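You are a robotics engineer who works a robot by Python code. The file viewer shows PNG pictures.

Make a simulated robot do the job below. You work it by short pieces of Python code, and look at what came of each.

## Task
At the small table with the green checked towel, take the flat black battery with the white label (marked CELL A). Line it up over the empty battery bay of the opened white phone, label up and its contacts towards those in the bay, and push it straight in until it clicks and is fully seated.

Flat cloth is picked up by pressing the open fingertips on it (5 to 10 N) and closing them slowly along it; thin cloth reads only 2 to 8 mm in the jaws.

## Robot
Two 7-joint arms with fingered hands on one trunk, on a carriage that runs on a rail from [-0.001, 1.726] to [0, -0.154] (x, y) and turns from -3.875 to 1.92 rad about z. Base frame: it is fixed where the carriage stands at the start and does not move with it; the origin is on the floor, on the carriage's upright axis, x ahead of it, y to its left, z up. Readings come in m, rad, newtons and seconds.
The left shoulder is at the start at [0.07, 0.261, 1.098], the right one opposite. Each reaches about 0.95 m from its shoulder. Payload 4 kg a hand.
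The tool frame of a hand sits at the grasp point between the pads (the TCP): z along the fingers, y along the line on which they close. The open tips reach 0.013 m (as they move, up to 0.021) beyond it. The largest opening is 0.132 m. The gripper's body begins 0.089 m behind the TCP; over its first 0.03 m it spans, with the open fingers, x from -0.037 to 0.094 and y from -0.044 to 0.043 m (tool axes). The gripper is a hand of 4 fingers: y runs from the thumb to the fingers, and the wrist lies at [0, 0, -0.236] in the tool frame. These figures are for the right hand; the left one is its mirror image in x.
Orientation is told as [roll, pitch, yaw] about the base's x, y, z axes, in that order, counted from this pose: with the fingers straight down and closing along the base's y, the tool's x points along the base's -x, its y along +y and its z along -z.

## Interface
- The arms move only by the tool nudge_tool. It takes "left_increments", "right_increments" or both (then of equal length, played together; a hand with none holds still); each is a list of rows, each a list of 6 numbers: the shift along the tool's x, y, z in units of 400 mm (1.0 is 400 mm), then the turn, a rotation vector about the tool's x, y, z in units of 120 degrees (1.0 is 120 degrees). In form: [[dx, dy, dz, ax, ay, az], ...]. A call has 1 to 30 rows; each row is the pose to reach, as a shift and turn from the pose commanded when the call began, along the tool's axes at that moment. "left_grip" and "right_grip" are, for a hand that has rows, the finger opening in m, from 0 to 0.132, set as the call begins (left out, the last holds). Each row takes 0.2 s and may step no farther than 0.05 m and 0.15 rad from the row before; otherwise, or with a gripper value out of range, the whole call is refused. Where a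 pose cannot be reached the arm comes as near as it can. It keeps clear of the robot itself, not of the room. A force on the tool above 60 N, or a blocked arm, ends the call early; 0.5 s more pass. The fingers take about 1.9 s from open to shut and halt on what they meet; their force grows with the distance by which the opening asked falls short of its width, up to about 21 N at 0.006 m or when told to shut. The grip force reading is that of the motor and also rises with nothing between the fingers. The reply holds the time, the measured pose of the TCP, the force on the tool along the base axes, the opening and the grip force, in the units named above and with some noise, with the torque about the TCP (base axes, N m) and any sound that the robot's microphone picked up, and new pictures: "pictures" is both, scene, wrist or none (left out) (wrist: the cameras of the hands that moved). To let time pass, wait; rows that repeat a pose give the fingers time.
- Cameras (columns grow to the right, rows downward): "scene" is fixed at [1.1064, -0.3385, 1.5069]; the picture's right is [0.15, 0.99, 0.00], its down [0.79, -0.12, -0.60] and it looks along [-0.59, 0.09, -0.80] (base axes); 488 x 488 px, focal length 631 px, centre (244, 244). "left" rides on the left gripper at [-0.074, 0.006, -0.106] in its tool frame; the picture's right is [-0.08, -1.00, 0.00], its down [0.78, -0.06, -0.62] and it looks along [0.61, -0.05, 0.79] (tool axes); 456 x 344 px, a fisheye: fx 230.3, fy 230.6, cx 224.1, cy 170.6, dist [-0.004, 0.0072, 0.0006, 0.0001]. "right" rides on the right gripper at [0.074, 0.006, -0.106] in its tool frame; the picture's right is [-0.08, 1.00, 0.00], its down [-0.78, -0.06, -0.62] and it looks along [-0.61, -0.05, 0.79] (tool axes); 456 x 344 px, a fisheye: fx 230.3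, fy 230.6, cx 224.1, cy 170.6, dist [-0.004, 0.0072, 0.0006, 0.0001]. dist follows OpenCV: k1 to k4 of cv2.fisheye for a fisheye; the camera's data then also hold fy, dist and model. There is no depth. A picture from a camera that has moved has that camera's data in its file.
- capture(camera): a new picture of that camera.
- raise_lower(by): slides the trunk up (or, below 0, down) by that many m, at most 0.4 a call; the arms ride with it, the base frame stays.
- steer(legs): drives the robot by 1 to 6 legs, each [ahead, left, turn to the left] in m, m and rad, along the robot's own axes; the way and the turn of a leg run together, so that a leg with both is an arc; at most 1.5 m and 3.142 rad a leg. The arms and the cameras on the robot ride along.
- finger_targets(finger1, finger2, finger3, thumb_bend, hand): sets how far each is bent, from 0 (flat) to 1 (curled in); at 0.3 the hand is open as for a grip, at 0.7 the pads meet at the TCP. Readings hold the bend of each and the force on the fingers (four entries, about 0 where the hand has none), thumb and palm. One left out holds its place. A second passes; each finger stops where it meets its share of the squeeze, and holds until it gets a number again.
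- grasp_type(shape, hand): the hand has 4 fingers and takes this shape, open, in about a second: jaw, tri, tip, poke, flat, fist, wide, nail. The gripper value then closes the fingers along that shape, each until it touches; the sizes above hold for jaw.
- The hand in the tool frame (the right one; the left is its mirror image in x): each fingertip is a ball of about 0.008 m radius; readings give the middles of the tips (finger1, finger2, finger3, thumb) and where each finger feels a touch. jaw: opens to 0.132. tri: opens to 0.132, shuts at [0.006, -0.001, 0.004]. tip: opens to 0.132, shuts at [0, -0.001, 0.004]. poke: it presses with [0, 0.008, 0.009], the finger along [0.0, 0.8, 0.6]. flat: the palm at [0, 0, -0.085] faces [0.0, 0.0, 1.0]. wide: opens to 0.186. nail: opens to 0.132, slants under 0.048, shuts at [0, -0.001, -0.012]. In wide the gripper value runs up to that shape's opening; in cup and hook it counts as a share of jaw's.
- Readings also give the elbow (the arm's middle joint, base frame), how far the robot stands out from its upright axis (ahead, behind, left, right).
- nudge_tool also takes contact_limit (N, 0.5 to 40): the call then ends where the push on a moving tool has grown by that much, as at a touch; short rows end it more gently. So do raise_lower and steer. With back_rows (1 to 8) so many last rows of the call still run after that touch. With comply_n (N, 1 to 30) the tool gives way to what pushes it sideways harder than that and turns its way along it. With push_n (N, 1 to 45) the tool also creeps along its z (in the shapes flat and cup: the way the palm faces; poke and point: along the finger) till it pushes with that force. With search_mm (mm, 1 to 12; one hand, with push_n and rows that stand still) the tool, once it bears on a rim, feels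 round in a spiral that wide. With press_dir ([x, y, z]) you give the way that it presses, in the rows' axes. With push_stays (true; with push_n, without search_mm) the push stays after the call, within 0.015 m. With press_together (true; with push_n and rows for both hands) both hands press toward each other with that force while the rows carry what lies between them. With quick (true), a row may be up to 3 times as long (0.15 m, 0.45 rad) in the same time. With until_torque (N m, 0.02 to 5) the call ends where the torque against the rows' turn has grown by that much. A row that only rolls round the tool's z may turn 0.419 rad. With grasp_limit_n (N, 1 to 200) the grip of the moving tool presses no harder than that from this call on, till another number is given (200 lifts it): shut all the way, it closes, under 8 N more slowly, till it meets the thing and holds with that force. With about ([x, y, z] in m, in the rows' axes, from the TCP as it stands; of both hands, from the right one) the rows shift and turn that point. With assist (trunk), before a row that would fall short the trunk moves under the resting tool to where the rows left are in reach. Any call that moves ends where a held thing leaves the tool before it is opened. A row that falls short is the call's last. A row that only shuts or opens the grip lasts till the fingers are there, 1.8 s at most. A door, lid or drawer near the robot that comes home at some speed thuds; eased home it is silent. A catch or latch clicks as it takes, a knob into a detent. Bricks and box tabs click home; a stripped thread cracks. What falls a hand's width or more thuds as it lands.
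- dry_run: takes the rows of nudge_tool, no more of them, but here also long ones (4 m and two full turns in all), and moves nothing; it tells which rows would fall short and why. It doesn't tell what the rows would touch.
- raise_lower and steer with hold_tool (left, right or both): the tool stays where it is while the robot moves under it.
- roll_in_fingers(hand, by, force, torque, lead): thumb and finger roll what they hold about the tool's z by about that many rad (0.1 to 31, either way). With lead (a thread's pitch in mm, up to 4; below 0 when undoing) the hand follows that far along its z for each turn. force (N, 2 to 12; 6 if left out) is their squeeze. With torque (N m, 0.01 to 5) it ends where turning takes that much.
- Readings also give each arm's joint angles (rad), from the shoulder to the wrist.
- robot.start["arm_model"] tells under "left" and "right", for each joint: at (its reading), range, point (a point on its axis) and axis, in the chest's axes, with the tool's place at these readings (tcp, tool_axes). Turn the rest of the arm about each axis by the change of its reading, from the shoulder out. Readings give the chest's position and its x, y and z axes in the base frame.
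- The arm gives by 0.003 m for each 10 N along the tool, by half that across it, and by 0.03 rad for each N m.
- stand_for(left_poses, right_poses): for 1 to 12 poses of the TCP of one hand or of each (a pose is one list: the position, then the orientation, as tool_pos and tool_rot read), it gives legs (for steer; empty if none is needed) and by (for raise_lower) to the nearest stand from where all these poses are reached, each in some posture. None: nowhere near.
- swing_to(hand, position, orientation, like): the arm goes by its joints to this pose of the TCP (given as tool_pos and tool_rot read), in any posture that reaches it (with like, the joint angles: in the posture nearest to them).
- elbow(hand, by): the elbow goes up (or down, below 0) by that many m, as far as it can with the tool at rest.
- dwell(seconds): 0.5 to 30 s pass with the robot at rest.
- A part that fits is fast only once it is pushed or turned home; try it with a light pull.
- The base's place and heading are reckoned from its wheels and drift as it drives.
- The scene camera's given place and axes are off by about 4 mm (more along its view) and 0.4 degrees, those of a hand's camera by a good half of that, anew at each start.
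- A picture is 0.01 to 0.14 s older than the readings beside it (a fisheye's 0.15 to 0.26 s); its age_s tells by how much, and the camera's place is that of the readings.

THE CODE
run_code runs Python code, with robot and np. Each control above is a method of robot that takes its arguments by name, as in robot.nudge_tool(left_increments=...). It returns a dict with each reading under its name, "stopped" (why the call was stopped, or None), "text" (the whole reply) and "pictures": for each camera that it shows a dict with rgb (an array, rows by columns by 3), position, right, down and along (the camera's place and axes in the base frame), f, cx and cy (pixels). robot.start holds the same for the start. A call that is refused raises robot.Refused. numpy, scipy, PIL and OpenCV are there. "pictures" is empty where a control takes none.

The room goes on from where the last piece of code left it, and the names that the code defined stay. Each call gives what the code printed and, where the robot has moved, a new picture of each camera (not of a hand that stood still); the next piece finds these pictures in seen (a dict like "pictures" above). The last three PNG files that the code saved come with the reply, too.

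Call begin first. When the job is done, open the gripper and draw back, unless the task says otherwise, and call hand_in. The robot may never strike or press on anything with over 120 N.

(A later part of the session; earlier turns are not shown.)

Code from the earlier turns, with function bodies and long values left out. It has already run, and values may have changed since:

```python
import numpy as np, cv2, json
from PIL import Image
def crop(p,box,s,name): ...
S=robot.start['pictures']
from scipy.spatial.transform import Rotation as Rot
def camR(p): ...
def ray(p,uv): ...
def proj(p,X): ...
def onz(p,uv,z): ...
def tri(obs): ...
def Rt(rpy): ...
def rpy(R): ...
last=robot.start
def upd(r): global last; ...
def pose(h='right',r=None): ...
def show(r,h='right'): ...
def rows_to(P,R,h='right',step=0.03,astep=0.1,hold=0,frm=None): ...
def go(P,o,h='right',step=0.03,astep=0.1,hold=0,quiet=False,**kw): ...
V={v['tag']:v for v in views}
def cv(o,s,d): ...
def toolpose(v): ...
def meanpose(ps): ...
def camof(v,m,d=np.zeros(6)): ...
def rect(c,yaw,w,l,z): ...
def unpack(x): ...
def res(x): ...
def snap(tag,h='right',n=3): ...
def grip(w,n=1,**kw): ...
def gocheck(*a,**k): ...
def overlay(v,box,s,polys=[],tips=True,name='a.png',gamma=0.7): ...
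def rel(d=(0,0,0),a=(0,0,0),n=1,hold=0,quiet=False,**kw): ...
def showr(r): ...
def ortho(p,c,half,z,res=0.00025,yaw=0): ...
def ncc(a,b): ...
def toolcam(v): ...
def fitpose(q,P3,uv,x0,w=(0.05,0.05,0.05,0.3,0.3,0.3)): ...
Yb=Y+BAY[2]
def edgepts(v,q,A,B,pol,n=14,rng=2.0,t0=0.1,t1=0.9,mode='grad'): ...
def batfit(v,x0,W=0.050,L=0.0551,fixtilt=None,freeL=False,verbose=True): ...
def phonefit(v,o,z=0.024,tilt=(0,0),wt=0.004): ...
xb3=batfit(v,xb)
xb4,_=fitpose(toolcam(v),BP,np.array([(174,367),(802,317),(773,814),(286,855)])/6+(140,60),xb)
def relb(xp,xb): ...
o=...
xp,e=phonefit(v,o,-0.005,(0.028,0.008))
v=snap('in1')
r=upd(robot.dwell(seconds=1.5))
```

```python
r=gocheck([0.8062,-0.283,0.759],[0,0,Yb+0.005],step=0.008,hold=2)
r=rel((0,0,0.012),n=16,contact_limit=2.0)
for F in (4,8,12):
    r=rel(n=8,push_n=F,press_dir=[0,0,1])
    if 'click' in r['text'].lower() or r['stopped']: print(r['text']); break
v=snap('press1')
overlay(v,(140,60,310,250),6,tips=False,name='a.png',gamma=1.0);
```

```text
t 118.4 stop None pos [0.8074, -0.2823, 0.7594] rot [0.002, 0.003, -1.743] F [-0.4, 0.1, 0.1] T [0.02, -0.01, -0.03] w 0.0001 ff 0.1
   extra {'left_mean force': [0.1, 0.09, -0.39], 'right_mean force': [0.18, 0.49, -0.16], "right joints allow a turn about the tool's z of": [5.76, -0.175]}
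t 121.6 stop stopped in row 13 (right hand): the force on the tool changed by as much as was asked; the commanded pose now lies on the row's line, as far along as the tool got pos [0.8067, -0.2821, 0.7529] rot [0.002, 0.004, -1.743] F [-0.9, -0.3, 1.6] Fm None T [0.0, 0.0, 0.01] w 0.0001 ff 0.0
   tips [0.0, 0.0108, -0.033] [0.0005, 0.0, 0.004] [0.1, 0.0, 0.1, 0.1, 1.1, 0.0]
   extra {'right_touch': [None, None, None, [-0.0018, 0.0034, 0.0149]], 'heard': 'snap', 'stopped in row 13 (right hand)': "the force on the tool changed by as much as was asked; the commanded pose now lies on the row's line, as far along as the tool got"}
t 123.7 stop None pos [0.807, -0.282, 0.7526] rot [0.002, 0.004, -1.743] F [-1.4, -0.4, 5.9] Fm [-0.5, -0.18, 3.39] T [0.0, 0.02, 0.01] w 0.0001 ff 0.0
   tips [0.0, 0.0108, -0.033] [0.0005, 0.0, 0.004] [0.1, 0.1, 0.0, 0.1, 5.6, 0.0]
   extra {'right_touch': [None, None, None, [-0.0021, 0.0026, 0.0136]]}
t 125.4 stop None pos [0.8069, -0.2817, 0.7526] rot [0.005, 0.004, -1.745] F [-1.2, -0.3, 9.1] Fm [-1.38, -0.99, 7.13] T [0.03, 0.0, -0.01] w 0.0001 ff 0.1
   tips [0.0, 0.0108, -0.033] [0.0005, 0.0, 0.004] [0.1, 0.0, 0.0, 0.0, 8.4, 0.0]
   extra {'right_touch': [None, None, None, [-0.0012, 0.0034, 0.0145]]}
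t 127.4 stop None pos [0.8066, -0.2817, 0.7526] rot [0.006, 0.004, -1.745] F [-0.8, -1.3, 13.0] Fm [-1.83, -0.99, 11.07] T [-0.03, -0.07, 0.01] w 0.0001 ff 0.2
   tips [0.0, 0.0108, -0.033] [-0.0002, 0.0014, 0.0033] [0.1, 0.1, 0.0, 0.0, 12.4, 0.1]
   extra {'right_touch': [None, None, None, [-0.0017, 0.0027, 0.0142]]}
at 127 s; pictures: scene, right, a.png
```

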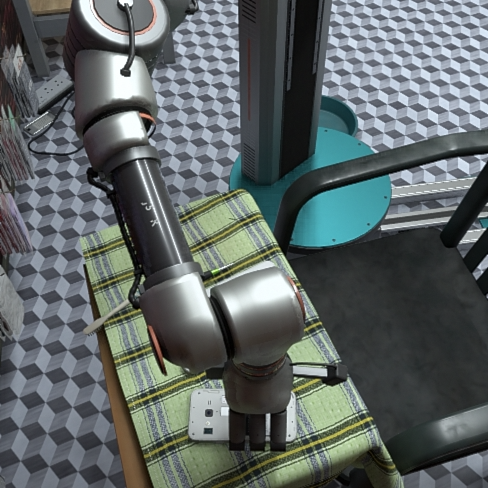

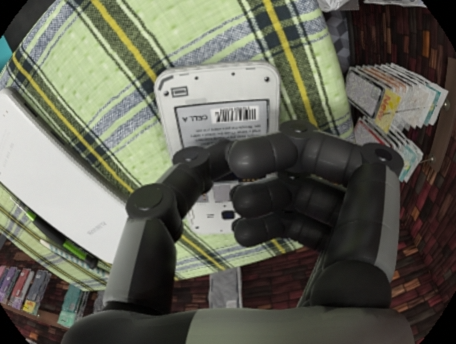

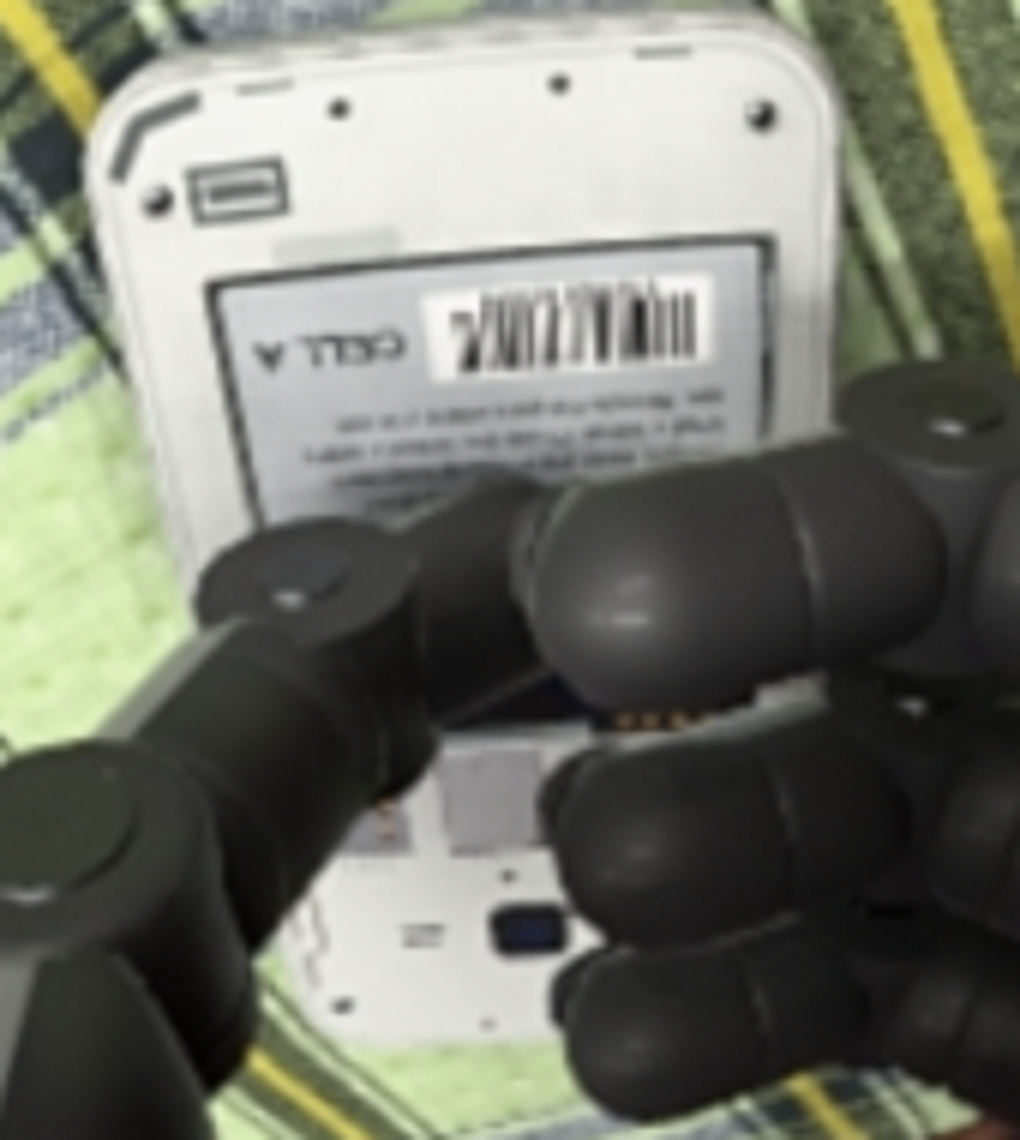

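```python
r=rel((0,0,-0.008),n=4)
r=rel((0,0,-0.03),n=3)
r=upd(robot.grasp_type(shape='jaw',hand='right')); r=upd(robot.dwell(seconds=1.0))
r=gocheck([0.8062,-0.283,0.765],[0,0,Yb],step=0.01,hold=3)
v=snap('fin1')
a=overlay(v,(150,50,300,210),5,tips=False,name=None,gamma=0.8)
r=gocheck([0.8062,-0.283,0.785],[0,0,Yb],step=0.01)
r=gocheck([0.8062,-0.283,0.785],[0,0,Yb-np.pi/2])
r=gocheck([0.8062,-0.283,0.785],[0,0,Yb-np.pi])
r=gocheck([0.8062,-0.283,0.765],[0,0,Yb-np.pi],step=0.01,hold=3)
v=snap('fin2')
b=overlay(v,(150,50,300,210),5,tips=False,name=None,gamma=0.8)
Image.fromarray(np.hstack([a,b])).save('a.png')
```

```text
t 128.5 stop None pos [0.8079, -0.283, 0.7546] rot [0.003, 0.002, -1.741] F [1.0, 0.1, 2.8] Fm None T [-0.05, -0.02, 0.01] w 0.0001 ff 0.1
   tips [0.0, 0.0108, -0.033] [-0.0001, -0.0019, 0.0057] [0.1, 0.0, 0.1, 0.1, 2.6, 0.0]
   extra {'right_touch': [None, None, None, [-0.002, -0.0003, 0.0164]]}
t 129.4 stop None pos [0.8076, -0.2831, 0.7845] rot [0.003, 0.004, -1.741] F [-0.1, -0.6, 0.3] Fm None T [-0.01, 0.03, -0.02] w 0.0001 ff 0.0
   tips [0.0, 0.0108, -0.033] [-0.0001, -0.0018, 0.0032] [0.0, 0.1, 0.1, 0.0, 0.1, 0.1]
t 132.4 stop None pos [0.8054, -0.2831, 0.7658] rot [-0.009, -0.008, -1.743] F [0.5, 0.3, 0.1] T [0.03, -0.01, 0.03] w 0.1316 ff 0.1
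   extra {'left_mean force': [0.56, -0.25, 0.26], 'right_mean force': [-0.05, 0.23, -0.05], "right joints allow a turn about the tool's z of": [5.76, -0.175]}
t 133.2 stop None pos [0.8047, -0.2826, 0.784] rot [0.003, 0.003, -1.742] F [0.5, 0.5, 0.0] T [-0.03, -0.01, 0.0] w 0.1316 ff 0.0
   extra {"right joints allow a turn about the tool's z of": [5.585, -0.175]}
t 136.7 stop None pos [0.8082, -0.2833, 0.7859] rot [-0.002, 0.002, 2.964] F [-0.9, 0.2, -0.7] T [0.02, 0.01, -0.01] w 0.1316 ff 0.0
   extra {"right joints allow a turn about the tool's z of": [4.014, -1.745]}
t 140.2 stop None pos [0.8066, -0.2828, 0.7842] rot [-0.006, 0.001, 1.395] F [0.7, -0.1, -0.3] T [-0.04, 0.02, 0.01] w 0.1316 ff 0.2
   extra {"right joints allow a turn about the tool's z of": [2.443, -3.316]}
t 141.2 stop None pos [0.8052, -0.282, 0.7668] rot [0.005, 0.001, 1.396] F [-0.5, -0.8, 0.1] T [0.0, -0.02, 0.01] w 0.1316 ff 0.1
   extra {'left_mean force': [-0.11, 0.21, 0.02], 'right_mean force': [0.12, 0.21, 0.07], "right joints allow a turn about the tool's z of": [2.618, -3.316]}
at 141 s; pictures: scene, right, a.png
```

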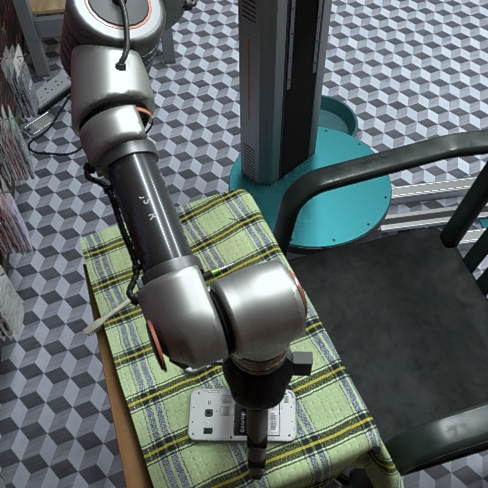

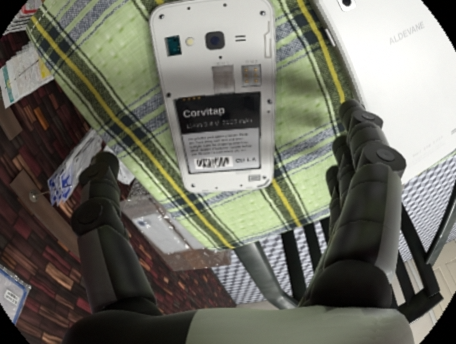

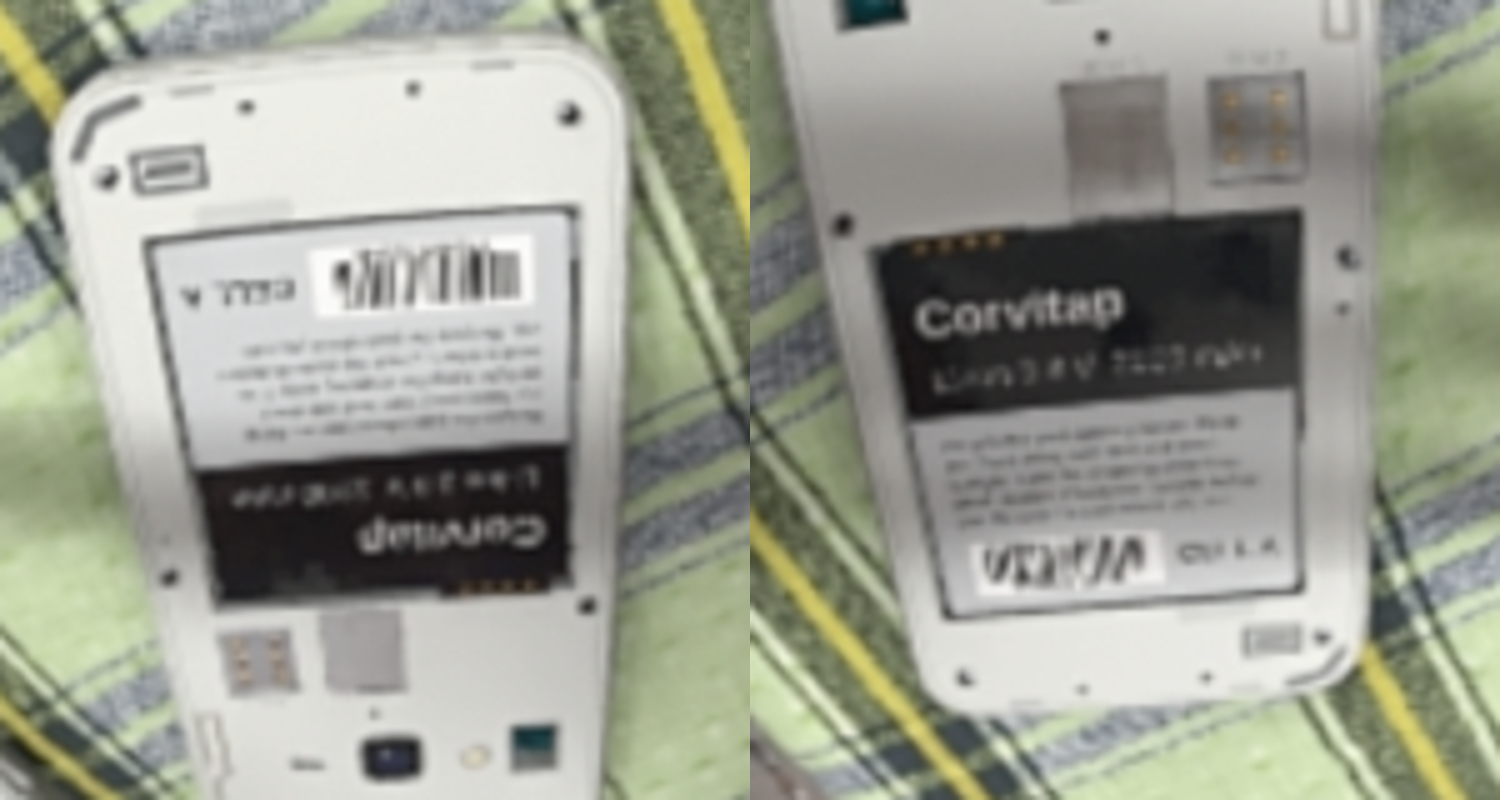

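```python
def phcam(v,o):
    x,e=phonefit(v,o,0.024,(0,0),0.01); q=toolcam(v); Rp=Rot.from_rotvec(x[3:]).as_matrix()
    Rc=Rp.T@camR(q); q['position']=Rp.T@(q['position']-x[:3]); q['right'],q['down'],q['along']=Rc.T; return q
q1=phcam(V['fin1'],cv((150,50),5,dict(s3=(107,178),s4=(569,113),d2=(246,106),d1=(412,89),s2=(169,577),s1=(587,606),d3=(375,714),d4=(164,539))))
q2=phcam(V['fin2'],cv((150,50),5,dict(s1=(92,224),s2=(599,258),d4=(594,308),d3=(353,37),s3=(573,637),s4=(215,677),d1=(333,689),d2=(457,677))))
f=lambda p:np.array(p)/5+(150,50)
for a,b in [((308,252),(415,584)),((531,236),(228,597)),((534,303),(218,545)),((318,317),(412,531)),((196,470),(545,388)),((568,441),(160,421)),((364,540),(372,303)),((545,527),(168,320))]:
    print('mm (z down, 0 = rim):',tri([(q1,f(a)),(q2,f(b))])[0]*1000)
r=gocheck([0.80,-0.283,0.86],[0,0,Yb-np.pi])
r=gocheck([0.56,-0.27,0.98],[0,0,0.6],hold=2)
s=snap('endscene','scene',2)
a=np.array(crop(S['scene'],(70,170,410,488),2.2,'t.png')); b=np.array(crop(s,(70,170,410,488),2.2,'t.png'))
import os; os.remove('t.png')
Image.fromarray(np.hstack([a,b])).save('a.png')
crop(s,(175,370,310,460),7,'b.png')
```

```text
bay in tool [ 0.0004  0.001   0.0237 -0.0066  0.0052 -0.0005] rms 0.17398127525978627
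bay in tool [-0.0002 -0.0018  0.0228  0.0044  0.0002  3.1358] rms 0.1550802720102967
mm (z down, 0 = rim): [24.5399 -6.1758 -0.2879]
mm (z down, 0 = rim): [24.6842 20.3386 -0.0815]
mm (z down, 0 = rim): [15.7952 20.4699  0.1904]
mm (z down, 0 = rim): [15.7688 -6.1059  0.1256]
mm (z down, 0 = rim): [ -4.8042 -24.4393   0.0968]
mm (z down, 0 = rim): [-4.2326 24.888   0.3248]
mm (z down, 0 = rim): [-18.0176  -3.3834   0.221 ]
mm (z down, 0 = rim): [-18.0347  21.7258   0.777 ]
t 142.5 stop None pos [0.7999, -0.2847, 0.8593] rot [0.001, -0.002, 1.397] F [1.1, -0.1, 0.8] T [0.01, 0.0, -0.01] w 0.1316 ff 0.1
   extra {"right joints allow a turn about the tool's z of": [2.443, -3.491]}
t 144.9 stop None pos [0.5603, -0.2687, 0.9777] rot [-0.003, 0.004, 0.599] F [-0.9, -0.5, -0.5] T [0.01, 0.01, 0.02] w 0.1316 ff 0.0
   extra {'left_mean force': [0.04, 0.08, 0.2], 'right_mean force': [-0.49, 0.31, -0.07], "right joints allow a turn about the tool's z of": [1.222, -4.712]}
at 145 s; pictures: scene, right, a.png, b.png
```

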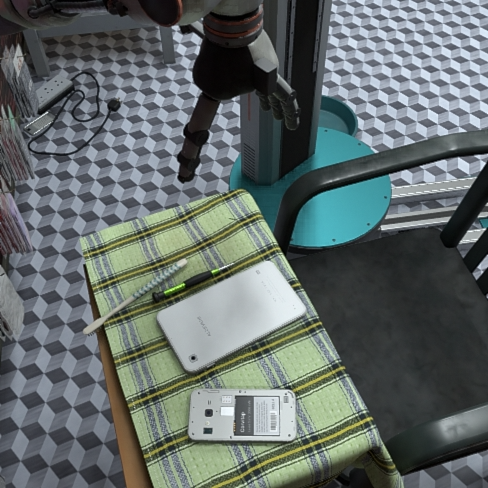

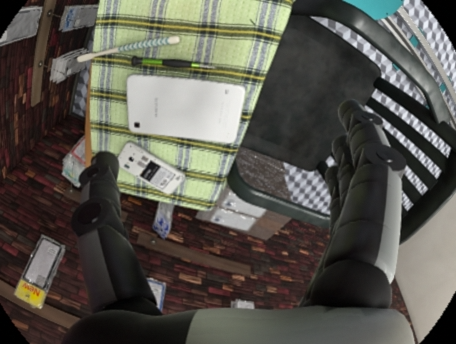

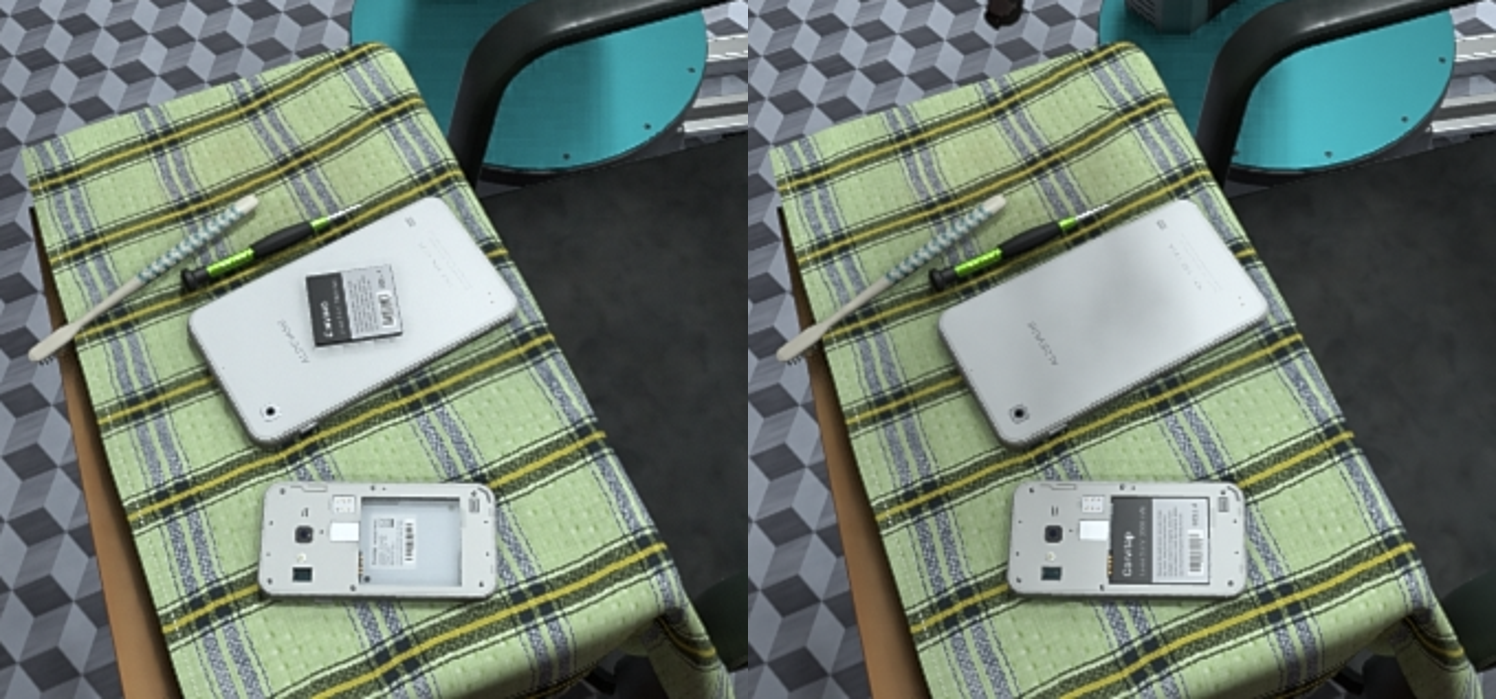

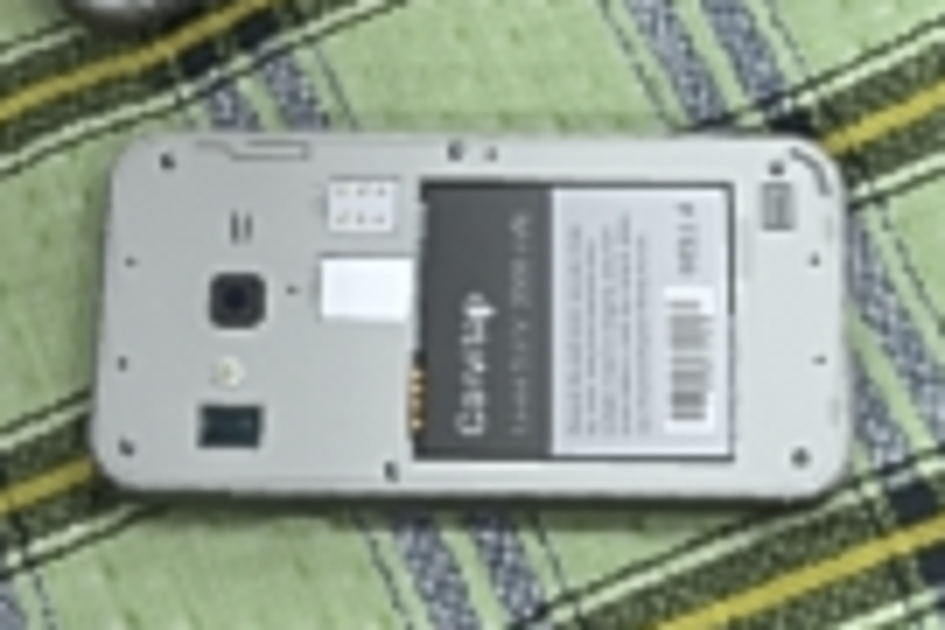

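Request:
hand_in()

```text
Handed in.
```

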